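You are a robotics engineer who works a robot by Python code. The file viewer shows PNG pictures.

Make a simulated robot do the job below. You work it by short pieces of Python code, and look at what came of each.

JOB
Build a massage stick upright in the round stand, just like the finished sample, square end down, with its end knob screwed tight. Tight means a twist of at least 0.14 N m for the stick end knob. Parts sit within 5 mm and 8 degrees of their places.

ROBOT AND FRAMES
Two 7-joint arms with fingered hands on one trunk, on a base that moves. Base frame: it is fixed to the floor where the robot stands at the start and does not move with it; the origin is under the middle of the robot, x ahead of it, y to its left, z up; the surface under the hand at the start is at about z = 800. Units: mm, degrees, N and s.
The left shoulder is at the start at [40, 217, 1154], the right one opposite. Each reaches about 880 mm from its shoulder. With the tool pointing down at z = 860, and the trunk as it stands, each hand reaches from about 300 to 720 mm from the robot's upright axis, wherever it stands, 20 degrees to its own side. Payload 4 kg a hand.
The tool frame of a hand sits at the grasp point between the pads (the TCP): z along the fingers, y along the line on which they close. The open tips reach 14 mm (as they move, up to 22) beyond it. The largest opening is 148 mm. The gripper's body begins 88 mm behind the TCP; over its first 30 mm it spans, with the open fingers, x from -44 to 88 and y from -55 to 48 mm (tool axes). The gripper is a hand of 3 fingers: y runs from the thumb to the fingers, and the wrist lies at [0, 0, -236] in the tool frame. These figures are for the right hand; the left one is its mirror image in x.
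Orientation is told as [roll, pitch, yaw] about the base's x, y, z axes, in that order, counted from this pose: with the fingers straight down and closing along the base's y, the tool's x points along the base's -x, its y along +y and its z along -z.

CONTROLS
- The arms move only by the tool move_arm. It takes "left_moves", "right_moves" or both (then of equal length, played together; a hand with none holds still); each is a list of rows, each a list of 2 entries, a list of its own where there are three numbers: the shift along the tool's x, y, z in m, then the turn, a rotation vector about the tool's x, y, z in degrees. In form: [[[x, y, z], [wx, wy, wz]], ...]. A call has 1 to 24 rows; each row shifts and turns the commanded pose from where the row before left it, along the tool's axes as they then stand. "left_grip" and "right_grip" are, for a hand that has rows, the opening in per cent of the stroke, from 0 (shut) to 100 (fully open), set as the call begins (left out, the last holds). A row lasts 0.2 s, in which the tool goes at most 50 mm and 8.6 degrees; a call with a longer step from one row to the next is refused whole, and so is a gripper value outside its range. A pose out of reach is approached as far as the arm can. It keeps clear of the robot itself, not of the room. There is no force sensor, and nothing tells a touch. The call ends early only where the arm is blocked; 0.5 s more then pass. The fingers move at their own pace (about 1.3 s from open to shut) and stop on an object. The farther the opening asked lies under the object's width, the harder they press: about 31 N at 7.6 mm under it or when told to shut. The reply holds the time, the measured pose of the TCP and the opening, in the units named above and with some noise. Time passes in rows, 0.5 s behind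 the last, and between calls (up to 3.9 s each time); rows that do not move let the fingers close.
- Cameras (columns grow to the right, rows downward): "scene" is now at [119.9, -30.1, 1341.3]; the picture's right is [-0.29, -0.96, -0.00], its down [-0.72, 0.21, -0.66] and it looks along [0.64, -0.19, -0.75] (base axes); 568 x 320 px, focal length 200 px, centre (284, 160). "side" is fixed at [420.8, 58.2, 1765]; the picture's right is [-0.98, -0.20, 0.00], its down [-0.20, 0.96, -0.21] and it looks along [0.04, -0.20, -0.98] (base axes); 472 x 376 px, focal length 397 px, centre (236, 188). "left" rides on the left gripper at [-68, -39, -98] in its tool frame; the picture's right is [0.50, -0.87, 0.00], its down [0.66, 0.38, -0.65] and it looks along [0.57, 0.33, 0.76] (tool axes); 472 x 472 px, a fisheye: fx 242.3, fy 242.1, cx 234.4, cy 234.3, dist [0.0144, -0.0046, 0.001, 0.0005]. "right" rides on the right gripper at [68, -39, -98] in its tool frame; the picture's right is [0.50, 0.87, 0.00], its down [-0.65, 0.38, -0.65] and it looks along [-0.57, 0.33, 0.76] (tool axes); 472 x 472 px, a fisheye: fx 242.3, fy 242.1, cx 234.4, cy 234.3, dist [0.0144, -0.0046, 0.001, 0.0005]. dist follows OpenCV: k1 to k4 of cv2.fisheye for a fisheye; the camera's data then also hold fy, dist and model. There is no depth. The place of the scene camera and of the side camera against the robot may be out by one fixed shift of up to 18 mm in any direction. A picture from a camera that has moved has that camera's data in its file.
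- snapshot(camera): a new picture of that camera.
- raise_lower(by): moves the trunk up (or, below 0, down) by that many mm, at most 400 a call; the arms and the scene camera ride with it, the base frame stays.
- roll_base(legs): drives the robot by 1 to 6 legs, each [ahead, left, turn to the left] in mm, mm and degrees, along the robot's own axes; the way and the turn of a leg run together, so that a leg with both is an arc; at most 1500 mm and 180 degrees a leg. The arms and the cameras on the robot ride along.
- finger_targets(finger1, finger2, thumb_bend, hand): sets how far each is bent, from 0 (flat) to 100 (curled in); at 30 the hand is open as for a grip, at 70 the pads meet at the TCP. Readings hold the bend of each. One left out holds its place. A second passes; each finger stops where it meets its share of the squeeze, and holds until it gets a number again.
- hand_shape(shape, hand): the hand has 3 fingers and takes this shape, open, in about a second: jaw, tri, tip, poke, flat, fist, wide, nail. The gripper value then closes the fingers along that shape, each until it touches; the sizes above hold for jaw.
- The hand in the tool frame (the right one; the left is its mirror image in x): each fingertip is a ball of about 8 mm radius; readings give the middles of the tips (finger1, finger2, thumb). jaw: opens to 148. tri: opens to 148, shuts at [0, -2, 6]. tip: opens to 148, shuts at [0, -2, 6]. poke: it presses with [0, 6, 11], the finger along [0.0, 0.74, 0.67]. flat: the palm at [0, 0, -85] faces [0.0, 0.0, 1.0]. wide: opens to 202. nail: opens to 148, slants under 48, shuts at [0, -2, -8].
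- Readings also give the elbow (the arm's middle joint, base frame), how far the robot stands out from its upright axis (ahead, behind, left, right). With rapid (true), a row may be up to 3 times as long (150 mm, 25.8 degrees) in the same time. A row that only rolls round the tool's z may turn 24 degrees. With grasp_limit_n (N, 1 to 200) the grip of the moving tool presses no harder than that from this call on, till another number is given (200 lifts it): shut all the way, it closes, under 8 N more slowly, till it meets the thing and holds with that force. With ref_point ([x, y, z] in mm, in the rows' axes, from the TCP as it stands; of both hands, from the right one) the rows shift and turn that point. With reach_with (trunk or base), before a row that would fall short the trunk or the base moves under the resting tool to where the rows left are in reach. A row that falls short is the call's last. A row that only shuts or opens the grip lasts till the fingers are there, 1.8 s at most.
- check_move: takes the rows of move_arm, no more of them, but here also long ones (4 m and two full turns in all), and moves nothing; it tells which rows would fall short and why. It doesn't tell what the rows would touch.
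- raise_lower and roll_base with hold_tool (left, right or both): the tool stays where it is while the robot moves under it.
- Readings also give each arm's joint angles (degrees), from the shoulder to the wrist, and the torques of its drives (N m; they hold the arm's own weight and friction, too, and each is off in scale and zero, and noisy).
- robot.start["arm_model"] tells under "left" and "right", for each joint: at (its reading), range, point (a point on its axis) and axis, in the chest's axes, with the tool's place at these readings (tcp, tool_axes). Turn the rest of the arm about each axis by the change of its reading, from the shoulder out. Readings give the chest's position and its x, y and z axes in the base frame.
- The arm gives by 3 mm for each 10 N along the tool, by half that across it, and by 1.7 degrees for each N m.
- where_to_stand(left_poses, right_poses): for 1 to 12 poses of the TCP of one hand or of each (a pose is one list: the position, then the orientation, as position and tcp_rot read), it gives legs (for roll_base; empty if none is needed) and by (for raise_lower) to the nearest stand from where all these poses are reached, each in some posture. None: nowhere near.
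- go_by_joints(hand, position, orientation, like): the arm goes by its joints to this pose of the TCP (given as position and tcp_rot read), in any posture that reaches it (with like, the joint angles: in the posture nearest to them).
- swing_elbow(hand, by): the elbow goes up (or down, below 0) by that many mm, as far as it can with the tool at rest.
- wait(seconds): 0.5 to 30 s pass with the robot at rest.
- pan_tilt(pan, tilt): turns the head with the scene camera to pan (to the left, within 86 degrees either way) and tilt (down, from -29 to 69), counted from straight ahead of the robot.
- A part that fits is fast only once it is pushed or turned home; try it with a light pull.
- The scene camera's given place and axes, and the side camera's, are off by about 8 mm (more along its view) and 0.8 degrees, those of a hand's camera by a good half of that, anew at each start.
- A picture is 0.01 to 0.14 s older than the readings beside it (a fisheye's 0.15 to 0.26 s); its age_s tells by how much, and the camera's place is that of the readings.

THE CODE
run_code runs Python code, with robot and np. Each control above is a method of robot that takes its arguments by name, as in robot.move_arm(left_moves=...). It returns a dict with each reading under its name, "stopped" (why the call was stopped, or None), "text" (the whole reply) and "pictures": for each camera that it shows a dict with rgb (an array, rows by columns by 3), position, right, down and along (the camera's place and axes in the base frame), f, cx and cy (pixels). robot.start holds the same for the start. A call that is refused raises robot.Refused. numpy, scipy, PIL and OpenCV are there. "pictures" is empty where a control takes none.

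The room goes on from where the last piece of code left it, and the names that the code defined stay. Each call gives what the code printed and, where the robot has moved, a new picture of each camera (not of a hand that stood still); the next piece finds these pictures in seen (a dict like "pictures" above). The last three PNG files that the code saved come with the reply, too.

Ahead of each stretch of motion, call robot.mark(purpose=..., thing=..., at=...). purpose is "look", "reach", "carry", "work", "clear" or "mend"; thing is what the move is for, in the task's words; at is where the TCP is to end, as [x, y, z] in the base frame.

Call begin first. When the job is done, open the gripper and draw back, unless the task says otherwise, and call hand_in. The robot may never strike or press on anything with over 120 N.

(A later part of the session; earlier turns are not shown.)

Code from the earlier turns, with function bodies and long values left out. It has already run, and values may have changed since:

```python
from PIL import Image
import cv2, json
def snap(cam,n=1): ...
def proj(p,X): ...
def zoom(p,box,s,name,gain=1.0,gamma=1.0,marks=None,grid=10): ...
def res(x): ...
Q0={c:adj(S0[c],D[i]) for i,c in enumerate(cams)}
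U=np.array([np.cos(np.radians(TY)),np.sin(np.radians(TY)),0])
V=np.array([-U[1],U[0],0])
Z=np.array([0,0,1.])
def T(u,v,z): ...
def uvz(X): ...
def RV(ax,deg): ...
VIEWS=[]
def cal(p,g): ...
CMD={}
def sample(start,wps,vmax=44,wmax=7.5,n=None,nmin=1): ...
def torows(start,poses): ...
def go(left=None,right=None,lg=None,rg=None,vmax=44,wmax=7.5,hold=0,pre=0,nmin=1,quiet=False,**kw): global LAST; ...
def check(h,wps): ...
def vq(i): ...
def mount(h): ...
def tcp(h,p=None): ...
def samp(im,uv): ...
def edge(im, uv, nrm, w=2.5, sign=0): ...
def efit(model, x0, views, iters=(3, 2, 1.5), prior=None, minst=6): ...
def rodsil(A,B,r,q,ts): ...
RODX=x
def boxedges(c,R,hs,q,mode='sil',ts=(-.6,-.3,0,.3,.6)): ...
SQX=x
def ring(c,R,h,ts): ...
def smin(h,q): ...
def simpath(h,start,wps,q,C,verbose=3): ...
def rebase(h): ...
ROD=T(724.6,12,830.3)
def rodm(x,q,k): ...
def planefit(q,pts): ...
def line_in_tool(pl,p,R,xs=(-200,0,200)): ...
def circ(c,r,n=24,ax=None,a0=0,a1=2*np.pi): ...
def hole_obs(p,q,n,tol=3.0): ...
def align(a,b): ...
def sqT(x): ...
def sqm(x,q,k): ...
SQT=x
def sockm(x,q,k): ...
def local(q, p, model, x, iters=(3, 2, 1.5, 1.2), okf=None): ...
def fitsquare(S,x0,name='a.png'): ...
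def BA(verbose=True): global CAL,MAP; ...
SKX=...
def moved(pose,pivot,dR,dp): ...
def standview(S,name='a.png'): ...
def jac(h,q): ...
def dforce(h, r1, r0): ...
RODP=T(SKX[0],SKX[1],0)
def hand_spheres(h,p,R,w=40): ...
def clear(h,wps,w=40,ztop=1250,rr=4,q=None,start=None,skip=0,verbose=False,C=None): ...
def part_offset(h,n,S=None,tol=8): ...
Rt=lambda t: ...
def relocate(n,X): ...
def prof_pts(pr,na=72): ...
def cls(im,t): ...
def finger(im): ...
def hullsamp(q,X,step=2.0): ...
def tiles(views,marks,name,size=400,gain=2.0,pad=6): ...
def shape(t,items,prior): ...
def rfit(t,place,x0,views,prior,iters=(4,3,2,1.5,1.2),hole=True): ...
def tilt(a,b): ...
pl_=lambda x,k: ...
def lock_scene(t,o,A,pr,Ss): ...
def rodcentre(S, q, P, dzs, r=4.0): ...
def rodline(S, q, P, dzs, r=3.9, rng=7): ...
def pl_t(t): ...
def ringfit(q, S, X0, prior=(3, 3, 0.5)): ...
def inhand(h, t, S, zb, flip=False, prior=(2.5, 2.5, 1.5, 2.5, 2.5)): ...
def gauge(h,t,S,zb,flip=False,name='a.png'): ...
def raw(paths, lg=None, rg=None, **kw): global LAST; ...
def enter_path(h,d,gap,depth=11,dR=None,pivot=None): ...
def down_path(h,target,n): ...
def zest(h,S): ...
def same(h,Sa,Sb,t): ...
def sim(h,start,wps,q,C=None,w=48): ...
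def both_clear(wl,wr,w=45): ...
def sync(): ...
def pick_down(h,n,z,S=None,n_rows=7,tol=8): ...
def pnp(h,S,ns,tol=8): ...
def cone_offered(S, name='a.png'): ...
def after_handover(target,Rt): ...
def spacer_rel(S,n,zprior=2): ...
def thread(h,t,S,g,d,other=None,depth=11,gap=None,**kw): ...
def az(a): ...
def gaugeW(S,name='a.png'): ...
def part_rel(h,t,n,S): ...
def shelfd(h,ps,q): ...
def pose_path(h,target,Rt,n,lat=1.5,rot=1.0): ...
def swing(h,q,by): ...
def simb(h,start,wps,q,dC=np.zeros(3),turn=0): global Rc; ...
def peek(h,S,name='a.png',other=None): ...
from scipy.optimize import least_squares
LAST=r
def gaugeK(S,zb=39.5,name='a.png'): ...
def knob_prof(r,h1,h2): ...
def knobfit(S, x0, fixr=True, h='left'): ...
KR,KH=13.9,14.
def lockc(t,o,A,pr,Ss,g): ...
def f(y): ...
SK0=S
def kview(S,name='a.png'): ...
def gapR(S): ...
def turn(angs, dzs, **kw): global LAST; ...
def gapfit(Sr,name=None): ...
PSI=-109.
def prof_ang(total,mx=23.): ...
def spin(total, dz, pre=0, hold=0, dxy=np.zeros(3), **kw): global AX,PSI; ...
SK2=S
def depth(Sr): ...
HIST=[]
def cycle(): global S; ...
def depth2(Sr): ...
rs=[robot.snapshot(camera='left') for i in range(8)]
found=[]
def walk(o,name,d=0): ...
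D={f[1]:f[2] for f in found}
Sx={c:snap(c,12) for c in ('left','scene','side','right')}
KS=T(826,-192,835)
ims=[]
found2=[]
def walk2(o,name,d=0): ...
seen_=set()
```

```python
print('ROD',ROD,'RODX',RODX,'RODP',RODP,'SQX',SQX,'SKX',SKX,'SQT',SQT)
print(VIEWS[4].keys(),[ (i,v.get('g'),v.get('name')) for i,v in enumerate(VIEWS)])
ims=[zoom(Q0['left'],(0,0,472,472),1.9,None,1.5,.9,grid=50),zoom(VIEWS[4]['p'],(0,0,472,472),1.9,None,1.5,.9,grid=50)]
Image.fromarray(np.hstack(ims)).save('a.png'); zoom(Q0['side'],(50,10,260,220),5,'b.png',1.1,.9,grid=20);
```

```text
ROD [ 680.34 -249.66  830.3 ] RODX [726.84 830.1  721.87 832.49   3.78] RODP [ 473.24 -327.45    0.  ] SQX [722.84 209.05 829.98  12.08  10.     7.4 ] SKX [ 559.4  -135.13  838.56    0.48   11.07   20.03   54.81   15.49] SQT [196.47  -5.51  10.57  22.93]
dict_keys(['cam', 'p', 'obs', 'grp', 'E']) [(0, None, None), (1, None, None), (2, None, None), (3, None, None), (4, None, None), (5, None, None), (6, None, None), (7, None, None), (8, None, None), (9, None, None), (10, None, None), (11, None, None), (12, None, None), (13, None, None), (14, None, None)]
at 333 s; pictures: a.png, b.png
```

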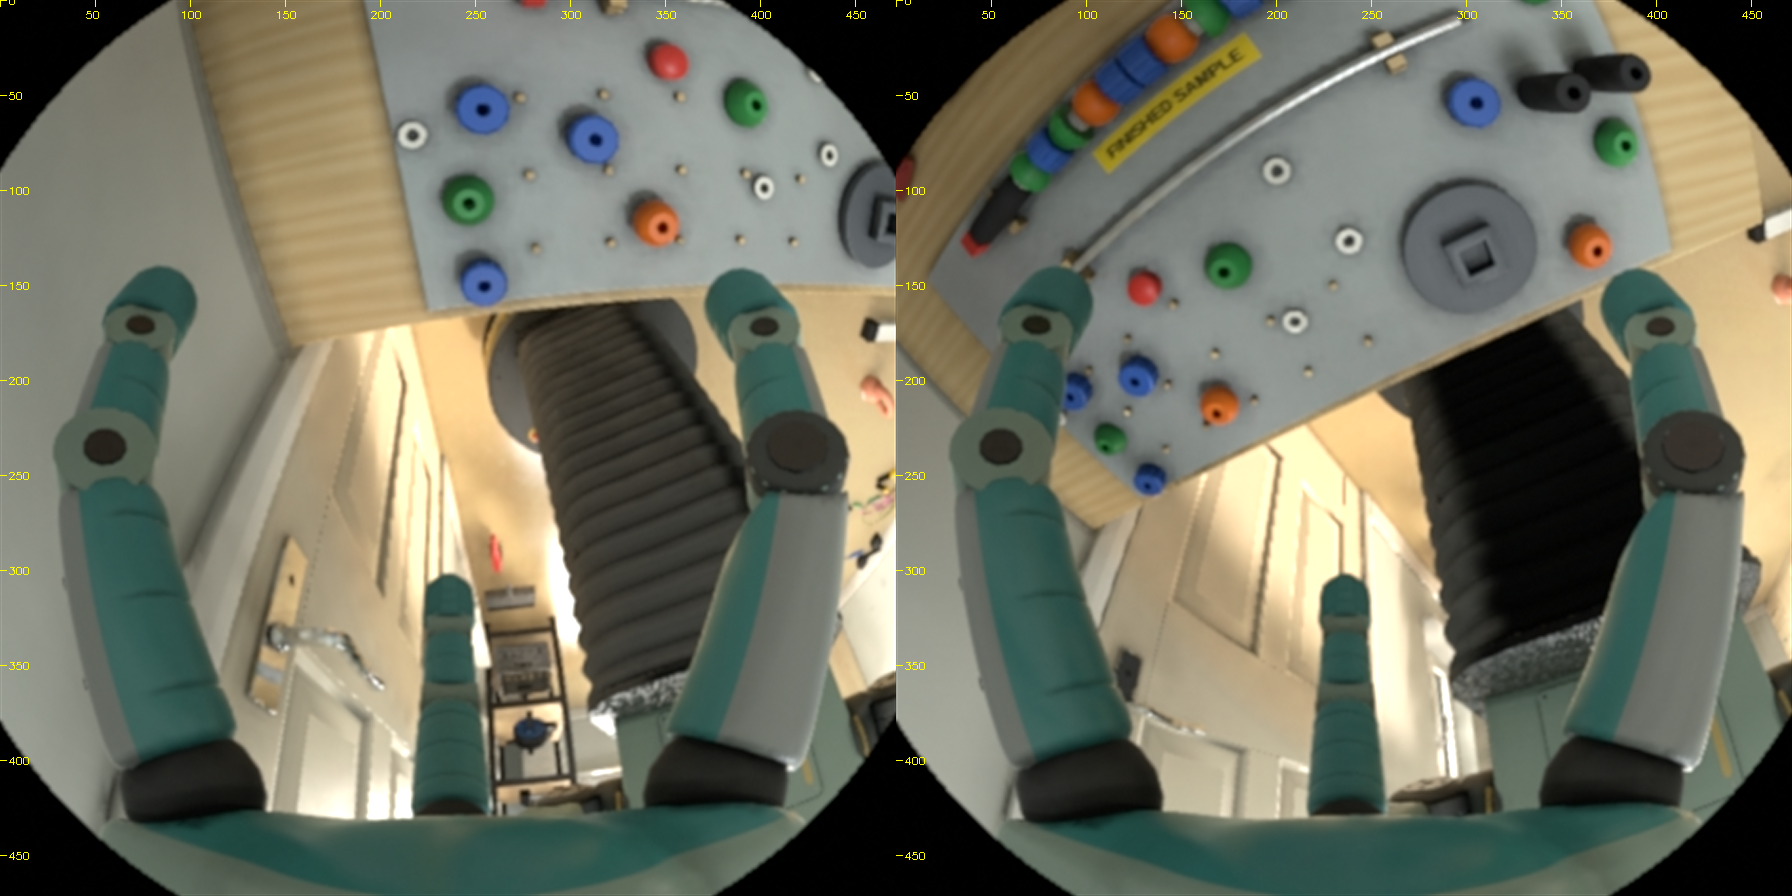

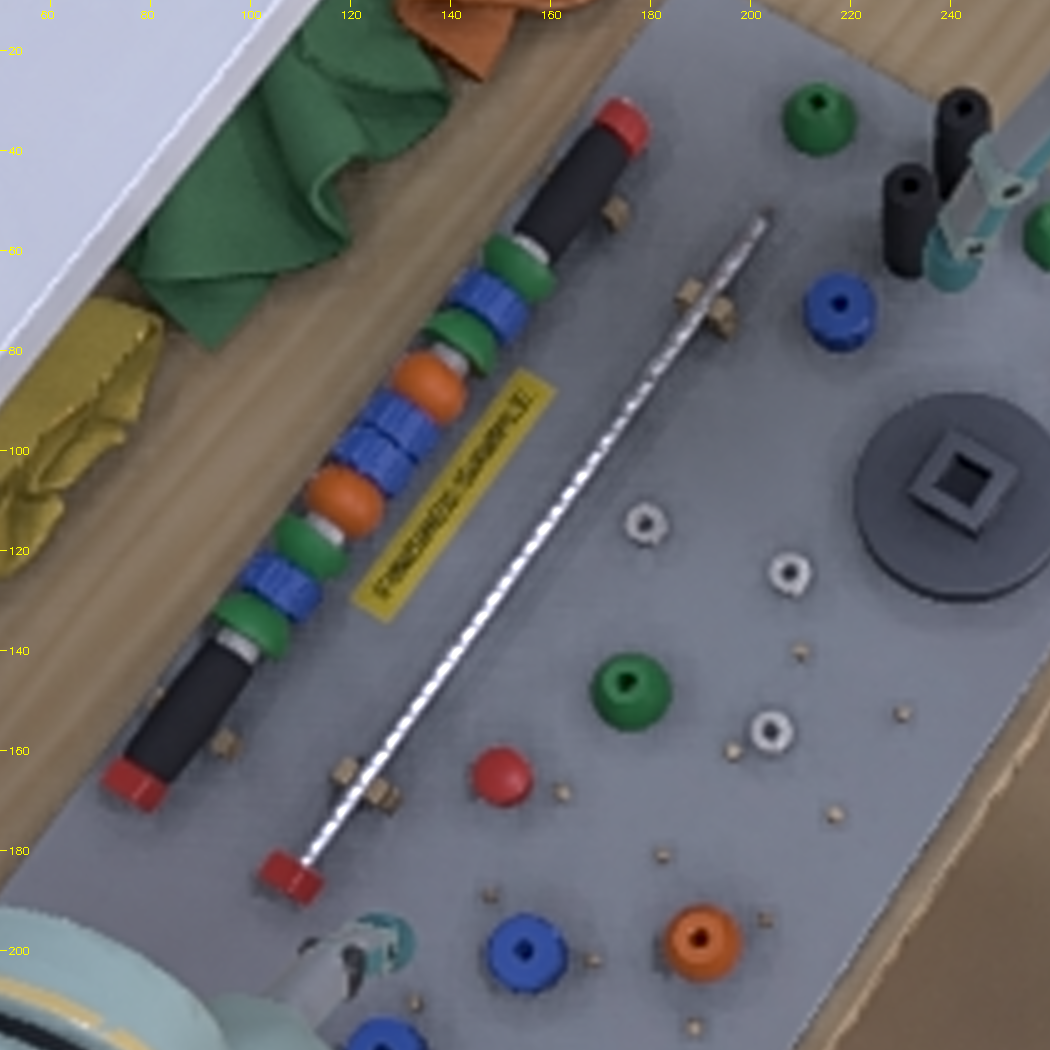

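```python
def Arot(a=0,b=0):  # frame whose z runs along -v (towards the knob)
    A=np.c_[U,Z,-V]; A[:,1]=np.cross(A[:,2],A[:,0]); return RV(Z,a)@A if a else A
prK=knob_prof(KR,KH,4.)
views=[]
for nme,g_ in (('S42.right','right'),('S41.right','right'),('VIEWS.10.p','right'),('S12.right','right'),('S17.right','right'),('S37.right','right'),('S21.left','left'),('S39.right','right'),('Sx.left','left'),('SK0.left','left')):
    o=dict(found2)[nme]; o=dict(o); o.setdefault('rgbf',o['rgb'].astype(float)); q=cal(o,g_); c=proj(q,KS)[0]
    ok=10<c[0]<460 and 10<c[1]<460 and cls(o['rgbf'],'R')[int(c[1])-4:int(c[1])+5,int(c[0])-4:int(c[0])+5].mean()>.15
    print(nme,c.round(),ok)
    if ok: views.append((q,o))
sd0=dict(Q0['side']); sd0.setdefault('rgbf',sd0['rgb'].astype(float)); qsd0=cal(sd0,'side')
x,e,mk=rfit('R',lambda x,k:(T(*x[:3]),Arot(),prK),[826,-187,833],views+[(qsd0,sd0)],[8,8,8],iters=(8,6,4,3,2,1.5),hole=False); print('sample knob face',x,e,rfit.sd); XKn=x
ims=[]
for (q,o),m in zip(views+[(qsd0,sd0)],mk):
    c=proj(q,T(*x)-V*7)[0]; w=max(10,7000/np.linalg.norm(q['position']-T(*x))); ims.append(zoom(o,(c[0]-w,c[1]-w,c[0]+w,c[1]+w),160/w,None,1.8,.8,marks=m[:-16],grid=0)[:318,:318])
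while len(ims)%5: ims.append(ims[0]*0)
Image.fromarray(np.vstack([np.hstack(ims[i:i+5]) for i in range(0,len(ims),5)])).save('a.png')
```

```text
S42.right [ 26. 256.] True
S41.right [ 62. 207.] True
VIEWS.10.p [193. 285.] True
S12.right [189. 335.] True
S17.right [ 43. 262.] True
S37.right [ 12. 256.] True
S21.left [113.  85.] True
S39.right [122.  80.] True
Sx.left [147. 173.] False
SK0.left [338. 146.] True
sample knob face [ 815.39 -199.06  831.18] 0.3753145248058355 [0.28 0.15 0.21]
at 333 s; pictures: a.png
```

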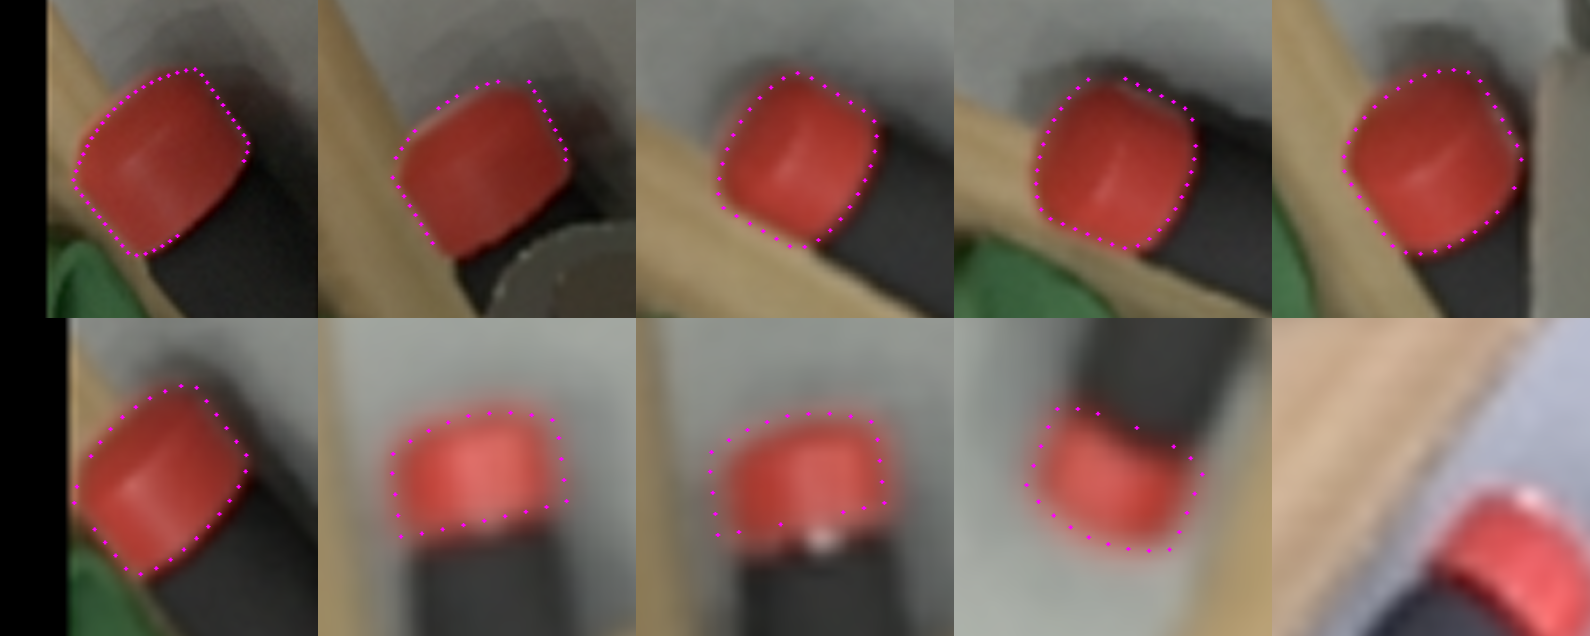

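```python
F2=dict(found2); SQ=T(815,213,831); views=[]; seen_=set()
for nme,o in found2:
    if o.get('model')!='fisheye' or nme in('q','qa','qg','qr','q_','qL','qR','qL_','q3','q0l','o') or nme.startswith(('Q0','vs','HIST','G')): continue
    key=tuple(np.round(o['position'],0))
    if key in seen_: continue
    seen_.add(key); o=dict(o); o.setdefault('rgbf',o['rgb'].astype(float))
    g_='right' if 'right' in nme else ('left' if 'left' in nme or nme in('Sl','Sg','S28','S29','SW3','S18','S36') else None)
    if g_ is None: continue
    q=cal(o,g_); c=proj(q,SQ)[0]; dist=np.linalg.norm(q['position']-SQ)
    if 10<c[0]<460 and 10<c[1]<460 and dist<420 and cls(o['rgbf'],'R')[int(c[1])-3:int(c[1])+4,int(c[0])-3:int(c[0])+4].mean()>.3: views.append((q,o)); print(nme,round(dist),end=' | ')
def box(x):
    A=RV(V,x[3]); return np.array([T(*x[:3])+A@T(a*x[4],b*x[5],c*x[4]) for a in(-1,1) for b in(-1,1) for c in(-1,1)])
x=np.array([815,213,831,0,10.,7.4]); x0=x.copy()
for w in (8,6,4,3,2,1.5):
    Dd=[]
    for q,o in views:
        a,b,f,P,n=hullsamp(q,box(x)); e,st=edge(o['rgbf'],P,n,w); i_,o_=samp(o['rgbf'],e-2*n),samp(o['rgbf'],e+2.5*n)
        Dd.append((a,b,f,e,n,(st>4)&cls(i_,'R')&~cls(o_,'R')&(o_.mean(1)>45)&~finger(o_)))
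    def res(y):
        B_=box(y); return np.concatenate([((proj(q,B_[a])*(1-f[:,None])+proj(q,B_[b])*f[:,None]-e)*n).sum(1)*ok for (q,o),(a,b,f,e,n,ok) in zip(views,Dd)]+[.4*(y-x0)/[8,8,8,30,1,1]])
    s=least_squares(res,x,loss='cauchy',f_scale=.5); x=s.x
print('\nsample square',x,np.median(np.abs(s.fun[s.fun!=0])),'inner face to knob',x[1]-x[5]-XKn[1])
ims=[]
for (q,o),(a,b,f,e,n,ok) in zip(views,Dd):
    c=proj(q,T(*x[:3]))[0]; w=max(10,7000/np.linalg.norm(q['position']-T(*x[:3]))); ims.append(zoom(o,(c[0]-w,c[1]-w,c[0]+w,c[1]+w),160/w,None,1.8,.8,marks=proj(q,box(x)),grid=0)[:318,:318])
ims=ims[:15]
while len(ims)%5: ims.append(ims[0]*0)
Image.fromarray(np.vstack([np.hstack(ims[i:i+5]) for i in range(0,len(ims),5)])).save('a.png')
ims=[]
for nme,g_ in (('VIEWS.4.p','left'),('VIEWS.10.p','right'),('VIEWS.5.p','right'),('S0.right','right')):
    o=F2[nme]; q=cal(o,g_); c=proj(q,T(727,-210,830.1))[0]; w=14; ims.append(zoom(o,(c[0]-w,c[1]-w,c[0]+w,c[1]+w),16,None,1.6,.9,grid=5,marks=proj(q,np.array([T(727.5,v_,830.1) for v_ in (-200,-205,-210,-215)])))[:446,:446])
Image.fromarray(np.hstack(ims)).save('b.png')
```

```text
S39.left 228 | 
sample square [814.12 212.46 829.6    3.74  10.     7.39] 0.057661036241314564 inner face to knob 404.13014917120654
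at 333 s; pictures: a.png, b.png
```

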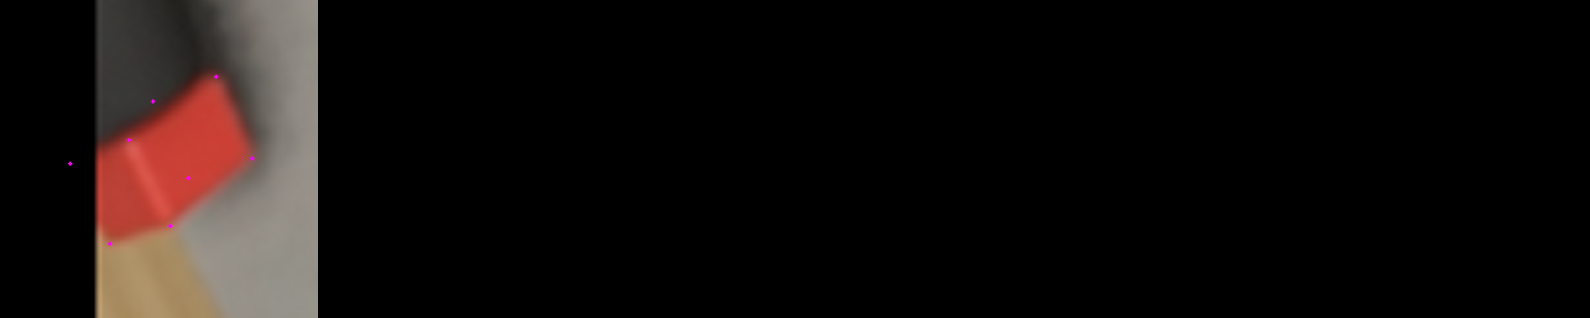

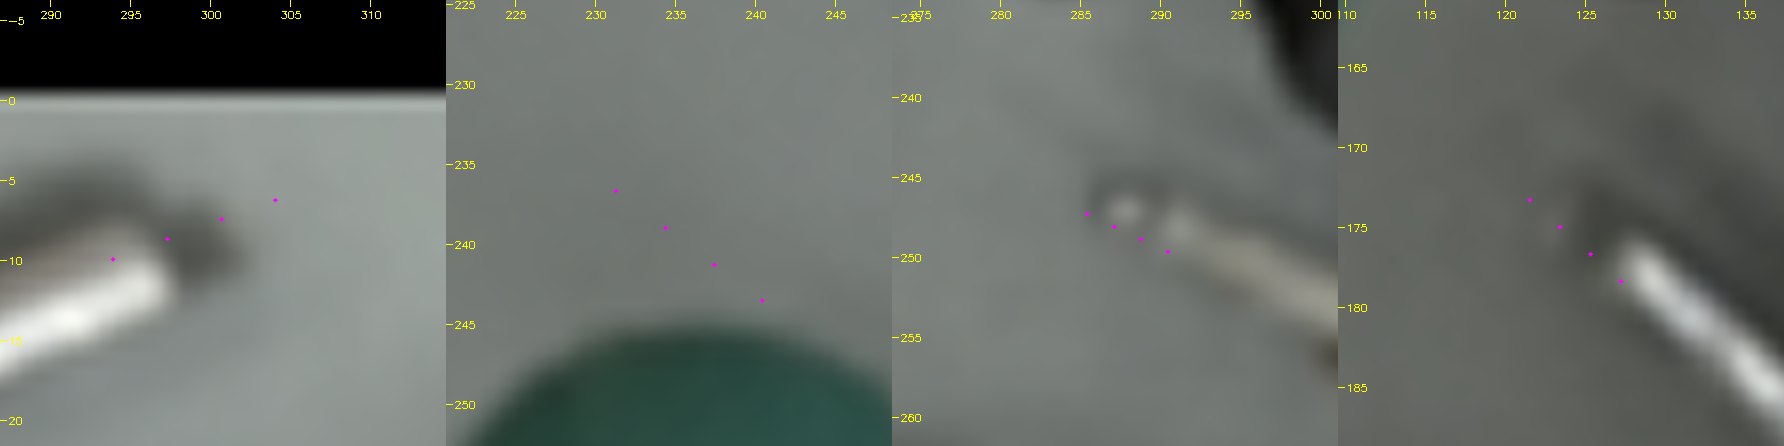

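```python
Sb=Sx
r=spin(4,0,pre=2,hold=2,grasp_limit_n=15)
r=spin(4,0,hold=2)
S={c:snap(c,8) for c in ('right','scene','left')}; kview(S); print(depth2(Sb['right']),depth2(S['right'])); print(LAST['left_fingertips'])
Image.fromarray(np.hstack([zoom(s_['left'],(200,180,280,270),8,None,1.8,.9) for s_ in (HIST[-2][0],Sb,S)])).save('b.png')
```

```text
left at [ 560.2  -137.34 1252.7 ] err [-1.47 -1.28 -3.87] w 23.5 q [ 122.   24.  -98.  103.  -95.  108. -161.] elbow [ 462.  126. 1480.] t 334.3
   tau [19.99, -0.56, 4.49, -4.81, -0.3, 0.04, 0.08] [10.0, -360.0]
left at [ 559.76 -137.29 1252.6 ] err [-1.9  -1.13 -3.97] w 23.8 q [ 122.   24.  -98.  103.  -95.  108. -165.] elbow [ 462.  126. 1480.] t 335.0
   tau [19.17, -0.68, 3.84, -4.94, -0.18, 0.16, 0.03] [0.0, -360.0]
(np.float64(239.4), np.float64(150.43), array([128.55, 128.3 , 128.01]), np.float64(22.14)) (np.float64(237.31), np.float64(160.85), array([127.68, 127.4 , 127.24]), np.float64(33.41))
[[-13.0, 7.5, 4.5], [19.6, 10.5, 6.4], [0.4, -18.4, 5.2]]
at 335 s; pictures: scene, left, side, a.png, b.png
```

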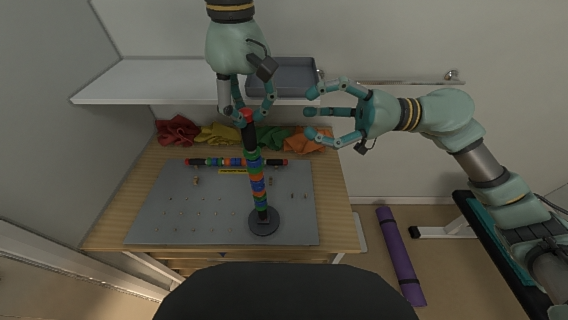

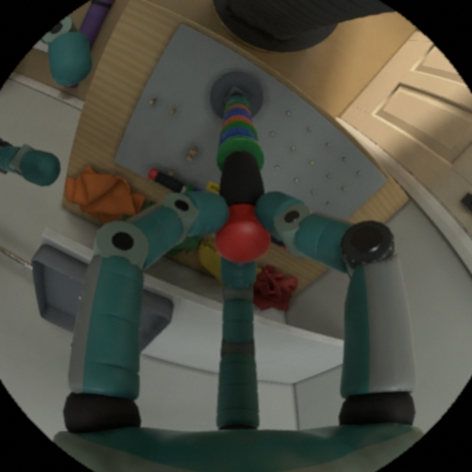

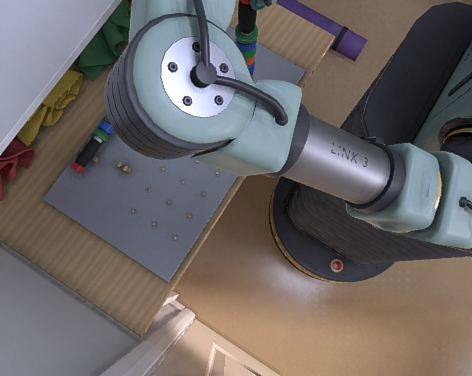

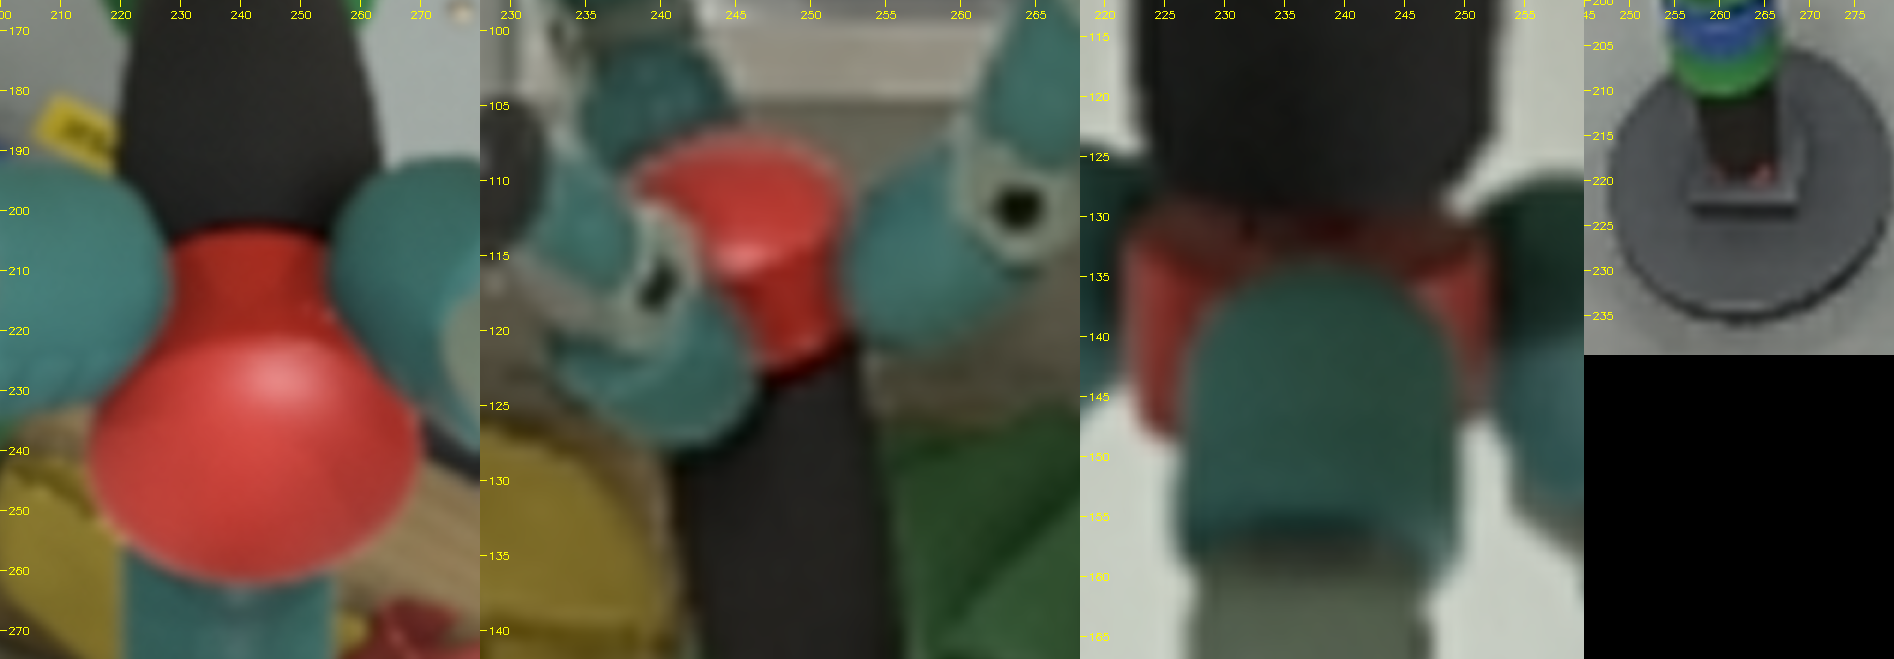

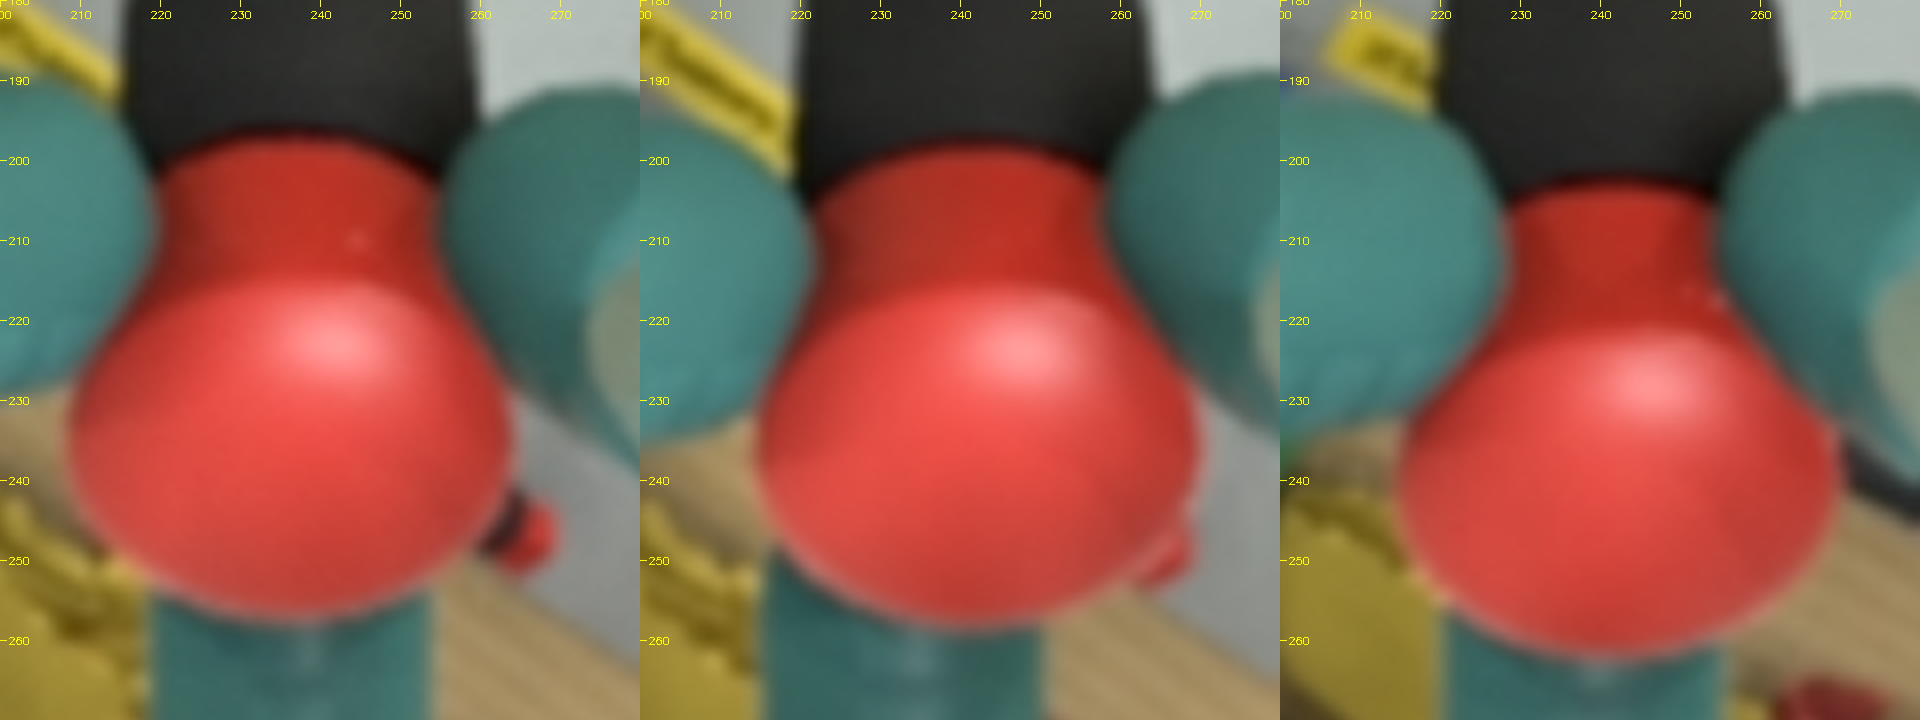

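```python
robot.mark(purpose='work',thing='stick end knob',at=[float(x) for x in CMD['left'][0]])
spin(-128,0.6,pre=1,hold=1,lg=25)
S={c:snap(c,8) for c in ('right','scene','left')}; kview(S); print(depth2(S['right'])); print(LAST['left_fingertips'],PSI)
Image.fromarray(np.hstack([zoom(s_['left'],(200,180,280,270),8,None,1.8,.9) for s_ in (SK0,SK2,S)])).save('b.png')
```

```text
left at [ 557.6  -135.88 1255.3 ] err [-1.75 -1.57 -1.87] w 37.7 q [ 118.   25.  -92.  104. -101.  114.  -37.] elbow [ 473.  133. 1465.] t 338.0
   tau [18.59, -0.01, 3.95, -5.18, -0.3, 0.1, 0.22] [130.0, -230.0]
(np.float64(239.25), np.float64(150.39), array([128.43, 128.32, 128.16]), np.float64(22.08))
[[-21.4, 13.0, 6.0], [22.7, 12.7, 6.6], [0.1, -26.0, 6.6]] 11.0
at 338 s; pictures: scene, left, side, a.png, b.png
```

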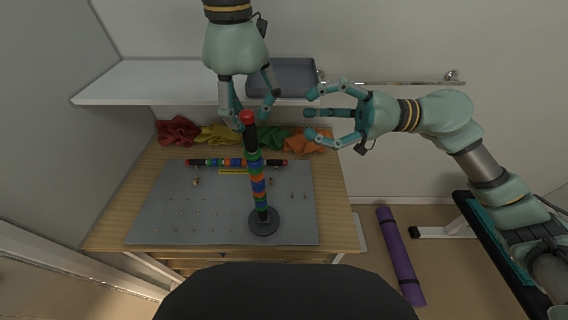

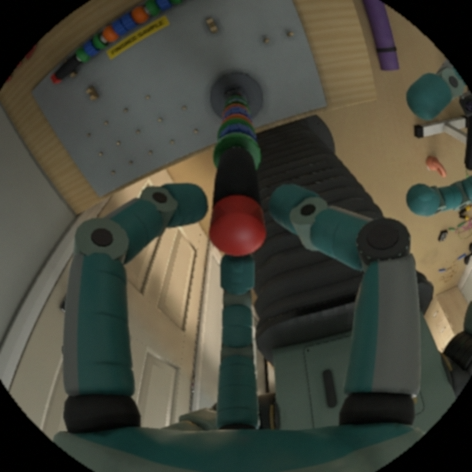

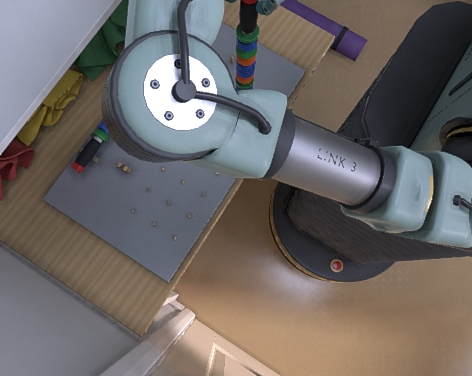

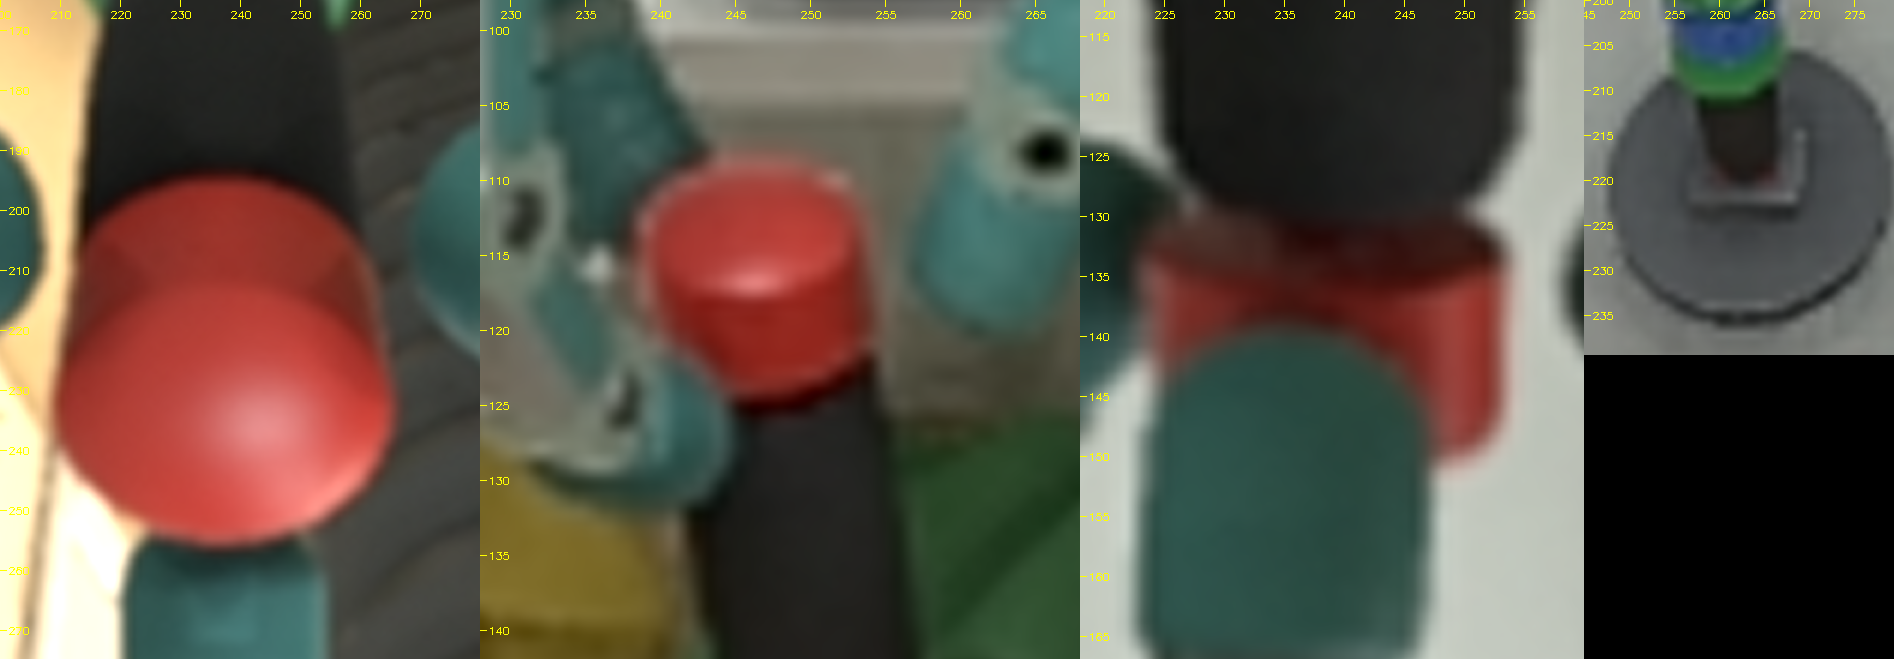

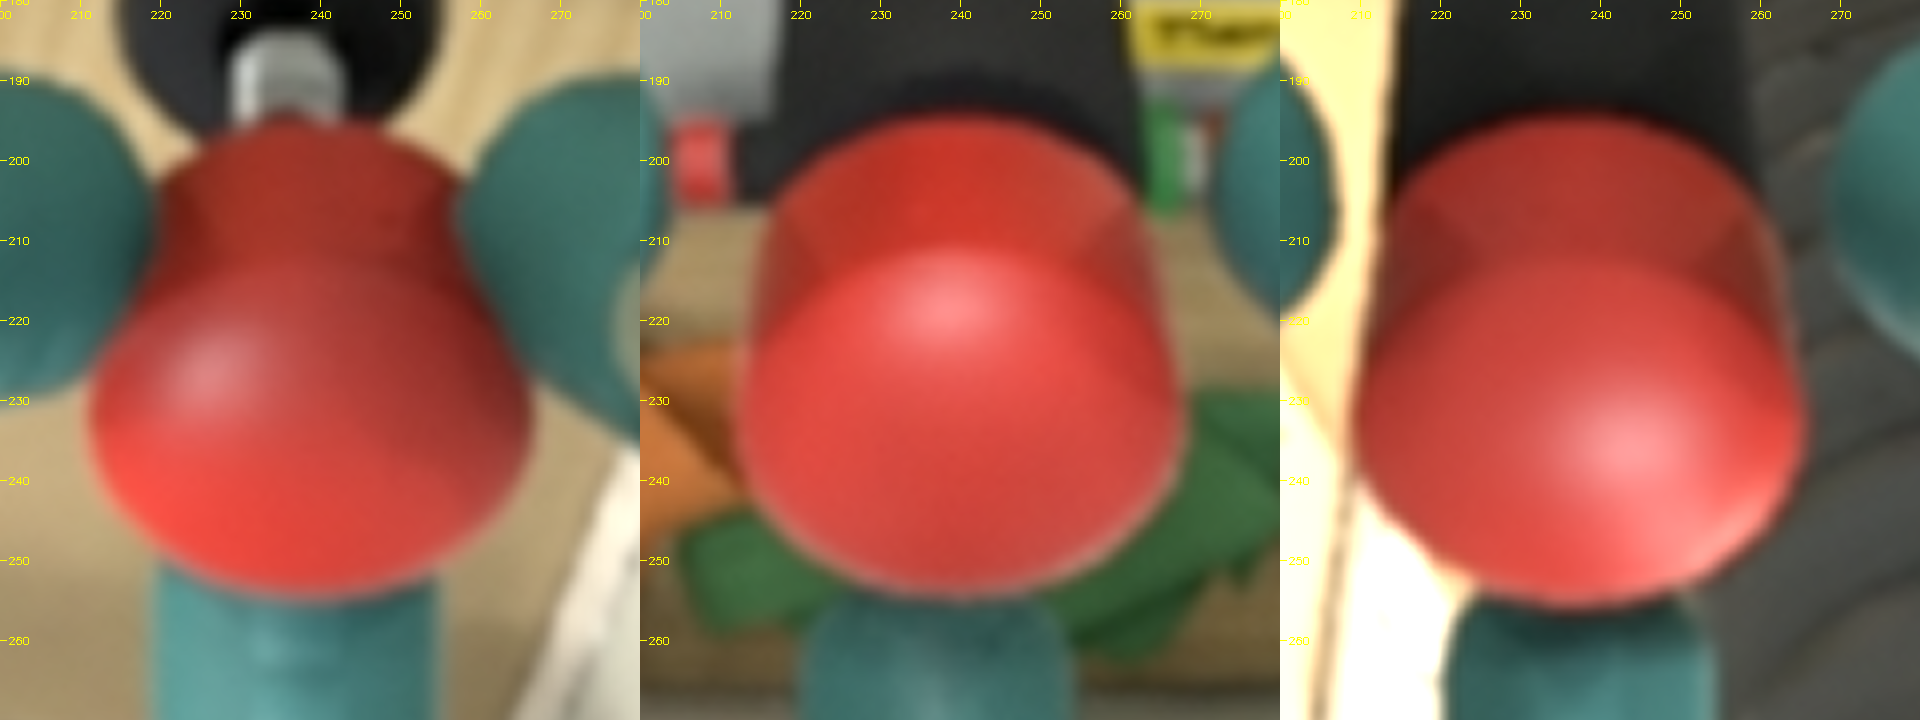

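```python
S_open=S; TT=[]
r=spin(8,0,pre=3,hold=2,lg=0,grasp_limit_n=15); TT.append((8,r['left_joint torques'][6],snap('left',3)))
tot=8
while tot<40 and r['left_joint torques'][6]>-0.17 and not r['stopped']:
    r=spin(8,0,hold=2); tot+=8; TT.append((tot,r['left_joint torques'][6],snap('left',3)))
print([(a,b) for a,b,c in TT]); print(LAST['left_fingertips'])
S={c:snap(c,8) for c in ('right','scene','left')}; kview(S)
Image.fromarray(np.hstack([zoom(c,(200,180,280,300),4.6,None,1.8,.9) for a,b,c in TT])).save('b.png')
```

```text
left at [ 558.88 -136.13 1254.6 ] err [-0.68 -1.91 -2.57] w 23.7 q [ 118.   25.  -92.  104. -101.  113.  -45.] elbow [ 474.  134. 1464.] t 340.2
   tau [20.71, -0.95, 4.8, -4.94, -0.37, -0.04, 0.11] [120.0, -240.0]
left at [ 558.33 -135.81 1254.5 ] err [-1.46 -1.64 -2.67] w 23.7 q [ 119.   25.  -93.  104. -100.  113.  -53.] elbow [ 469.  134. 1468.] t 341.1
   tau [20.25, -0.87, 4.67, -5.28, -0.22, 0.05, -0.07] [110.0, -250.0]
left at [ 559.16 -135.49 1254.3 ] err [-0.85 -1.34 -2.87] w 23.7 q [ 119.   25.  -94.  104. -100.  113.  -60.] elbow [ 469.  133. 1468.] t 342.6
   tau [20.82, -1.05, 5.12, -5.18, -0.12, 0.15, -0.06] [110.0, -260.0]
left at [ 558.95 -136.32 1254.6 ] err [-1.29 -2.16 -2.57] w 23.5 q [119.  25. -94. 104. -99. 112. -69.] elbow [ 470.  131. 1470.] t 343.4
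   tau [21.44, 0.19, 5.93, -4.88, -0.37, -0.07, -0.04] [100.0, -270.0]
left at [ 558.84 -136.04 1254.8 ] err [-1.63 -1.83 -2.37] w 23.7 q [119.  25. -94. 104. -99. 112. -76.] elbow [ 470.  132. 1472.] t 344.0
   tau [21.45, -0.18, 5.19, -5.37, -0.17, 0.05, -0.11] [90.0, -270.0]
[(8, 0.11), (16, -0.07), (24, -0.06), (32, -0.04), (40, -0.11)]
[[-13.0, 9.5, 5.1], [15.1, 8.2, 4.9], [-0.2, -20.2, 5.9]]
at 344 s; pictures: scene, left, side, a.png, b.png
```

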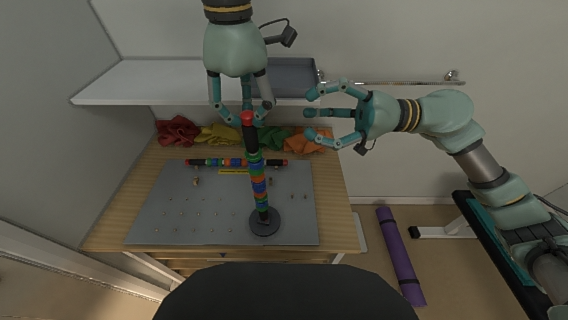

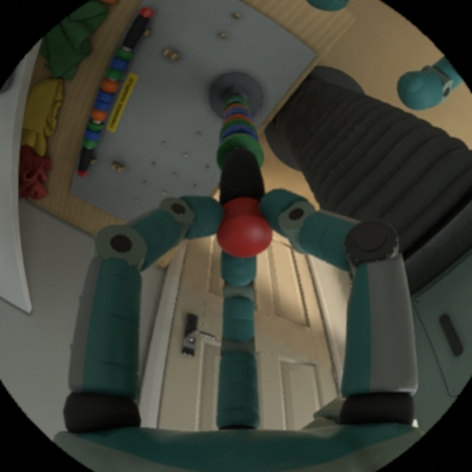

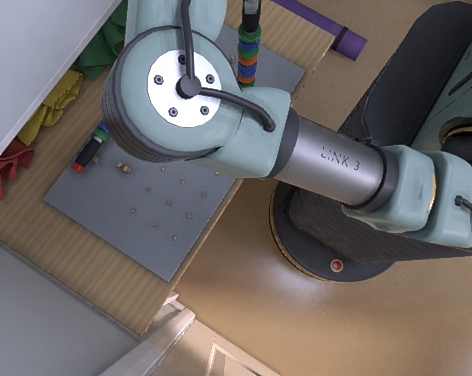

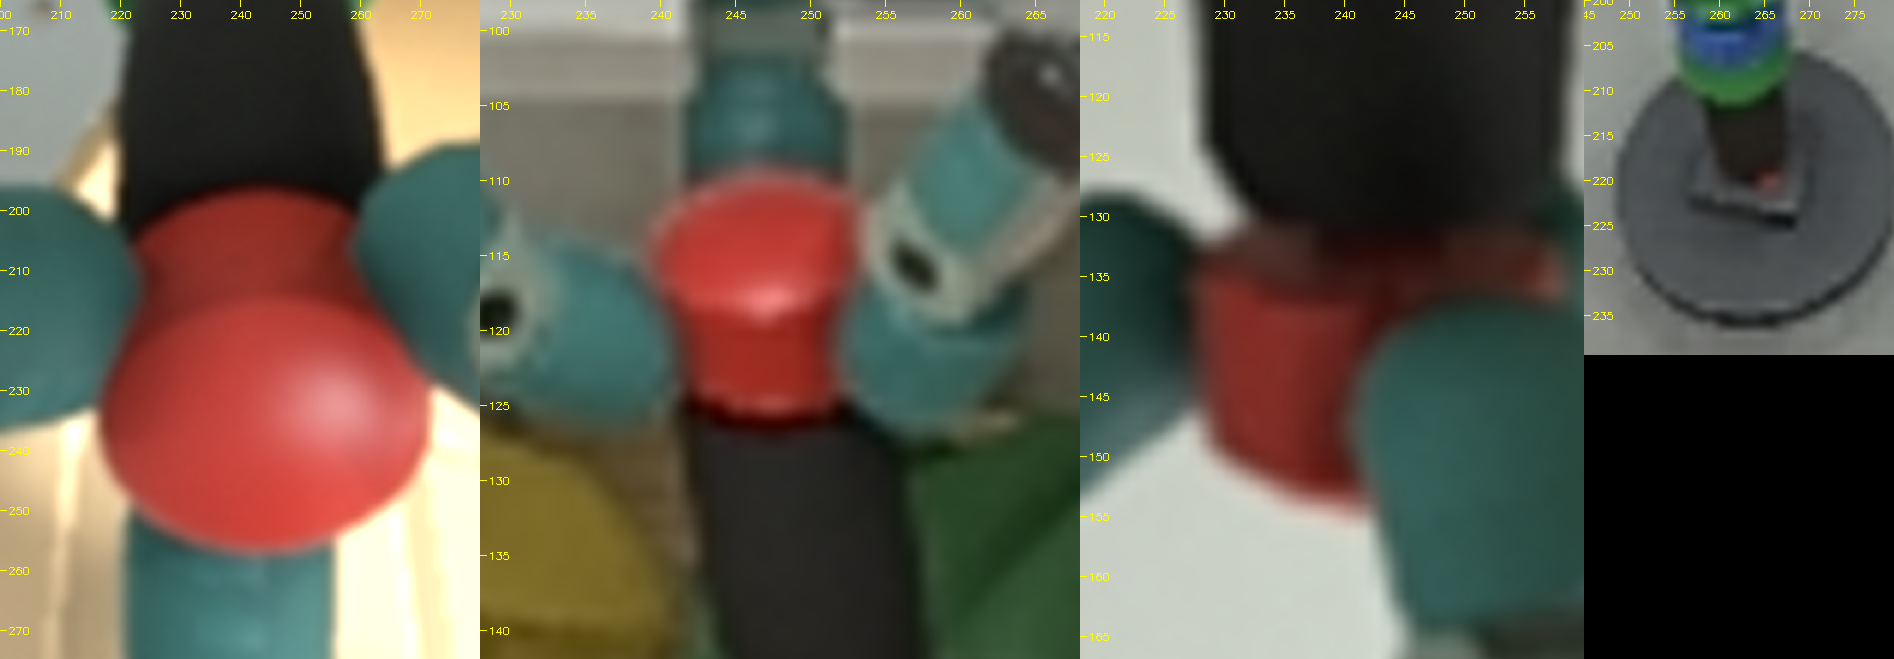

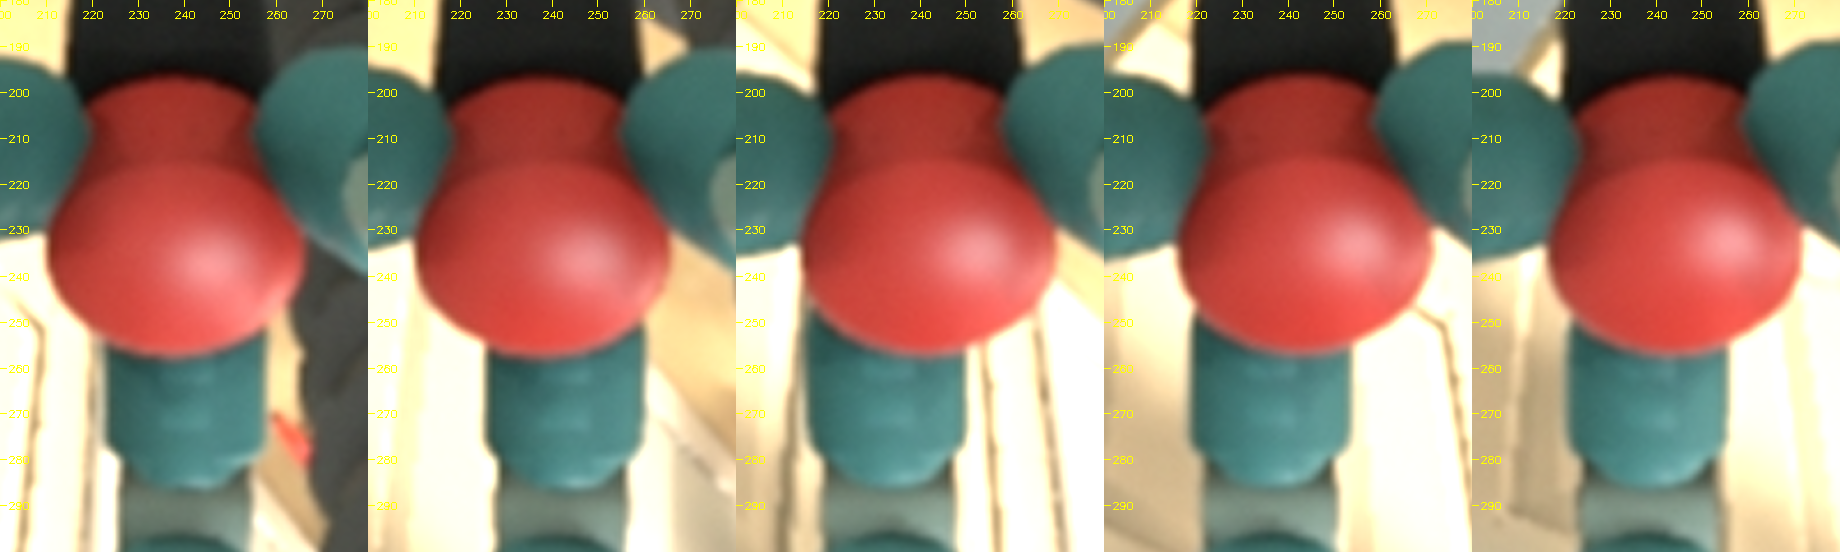

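```python
def standpic(S,name='a.png',yaws=(0,)):
    ims=[]
    for k,g_ in (('left','left'),('scene','scene1'),('side','side')):
        if k not in S: continue
        q=cal(S[k],g_); us=np.arange(70,-70,-.25)+559.4; vs=np.arange(70,-70,-.25)-135.1; VV,UU=np.meshgrid(vs,us)
        X=UU.reshape(-1,1)*U+VV.reshape(-1,1)*V+Z*838.5; uv=proj(q,X).reshape(len(us),len(vs),2).astype(np.float32)
        im=cv2.remap(S[k]['rgbf'].astype(np.float32),uv[...,0],uv[...,1],cv2.INTER_CUBIC); im=np.clip(255*(np.clip(im*2.2,0,255)/255)**.9,0,255).astype(np.uint8).copy()
        for yw in yaws:
            c=np.array([[np.cos(np.radians(yw+a)),np.sin(np.radians(yw+a))] for a in (45,135,225,315)])*20.03*2**.5
            for u_,v_ in c: cv2.circle(im,(int(280-4*v_),int(280-4*u_)),2,(255,0,255),-1)
        ims.append(im)
    return np.hstack(ims)
S['side']=snap('side',8)
Image.fromarray(np.vstack([standpic(Sx),standpic(S,yaws=(-12,))])).save('a.png')
```

```text
at 344 s; pictures: a.png
```

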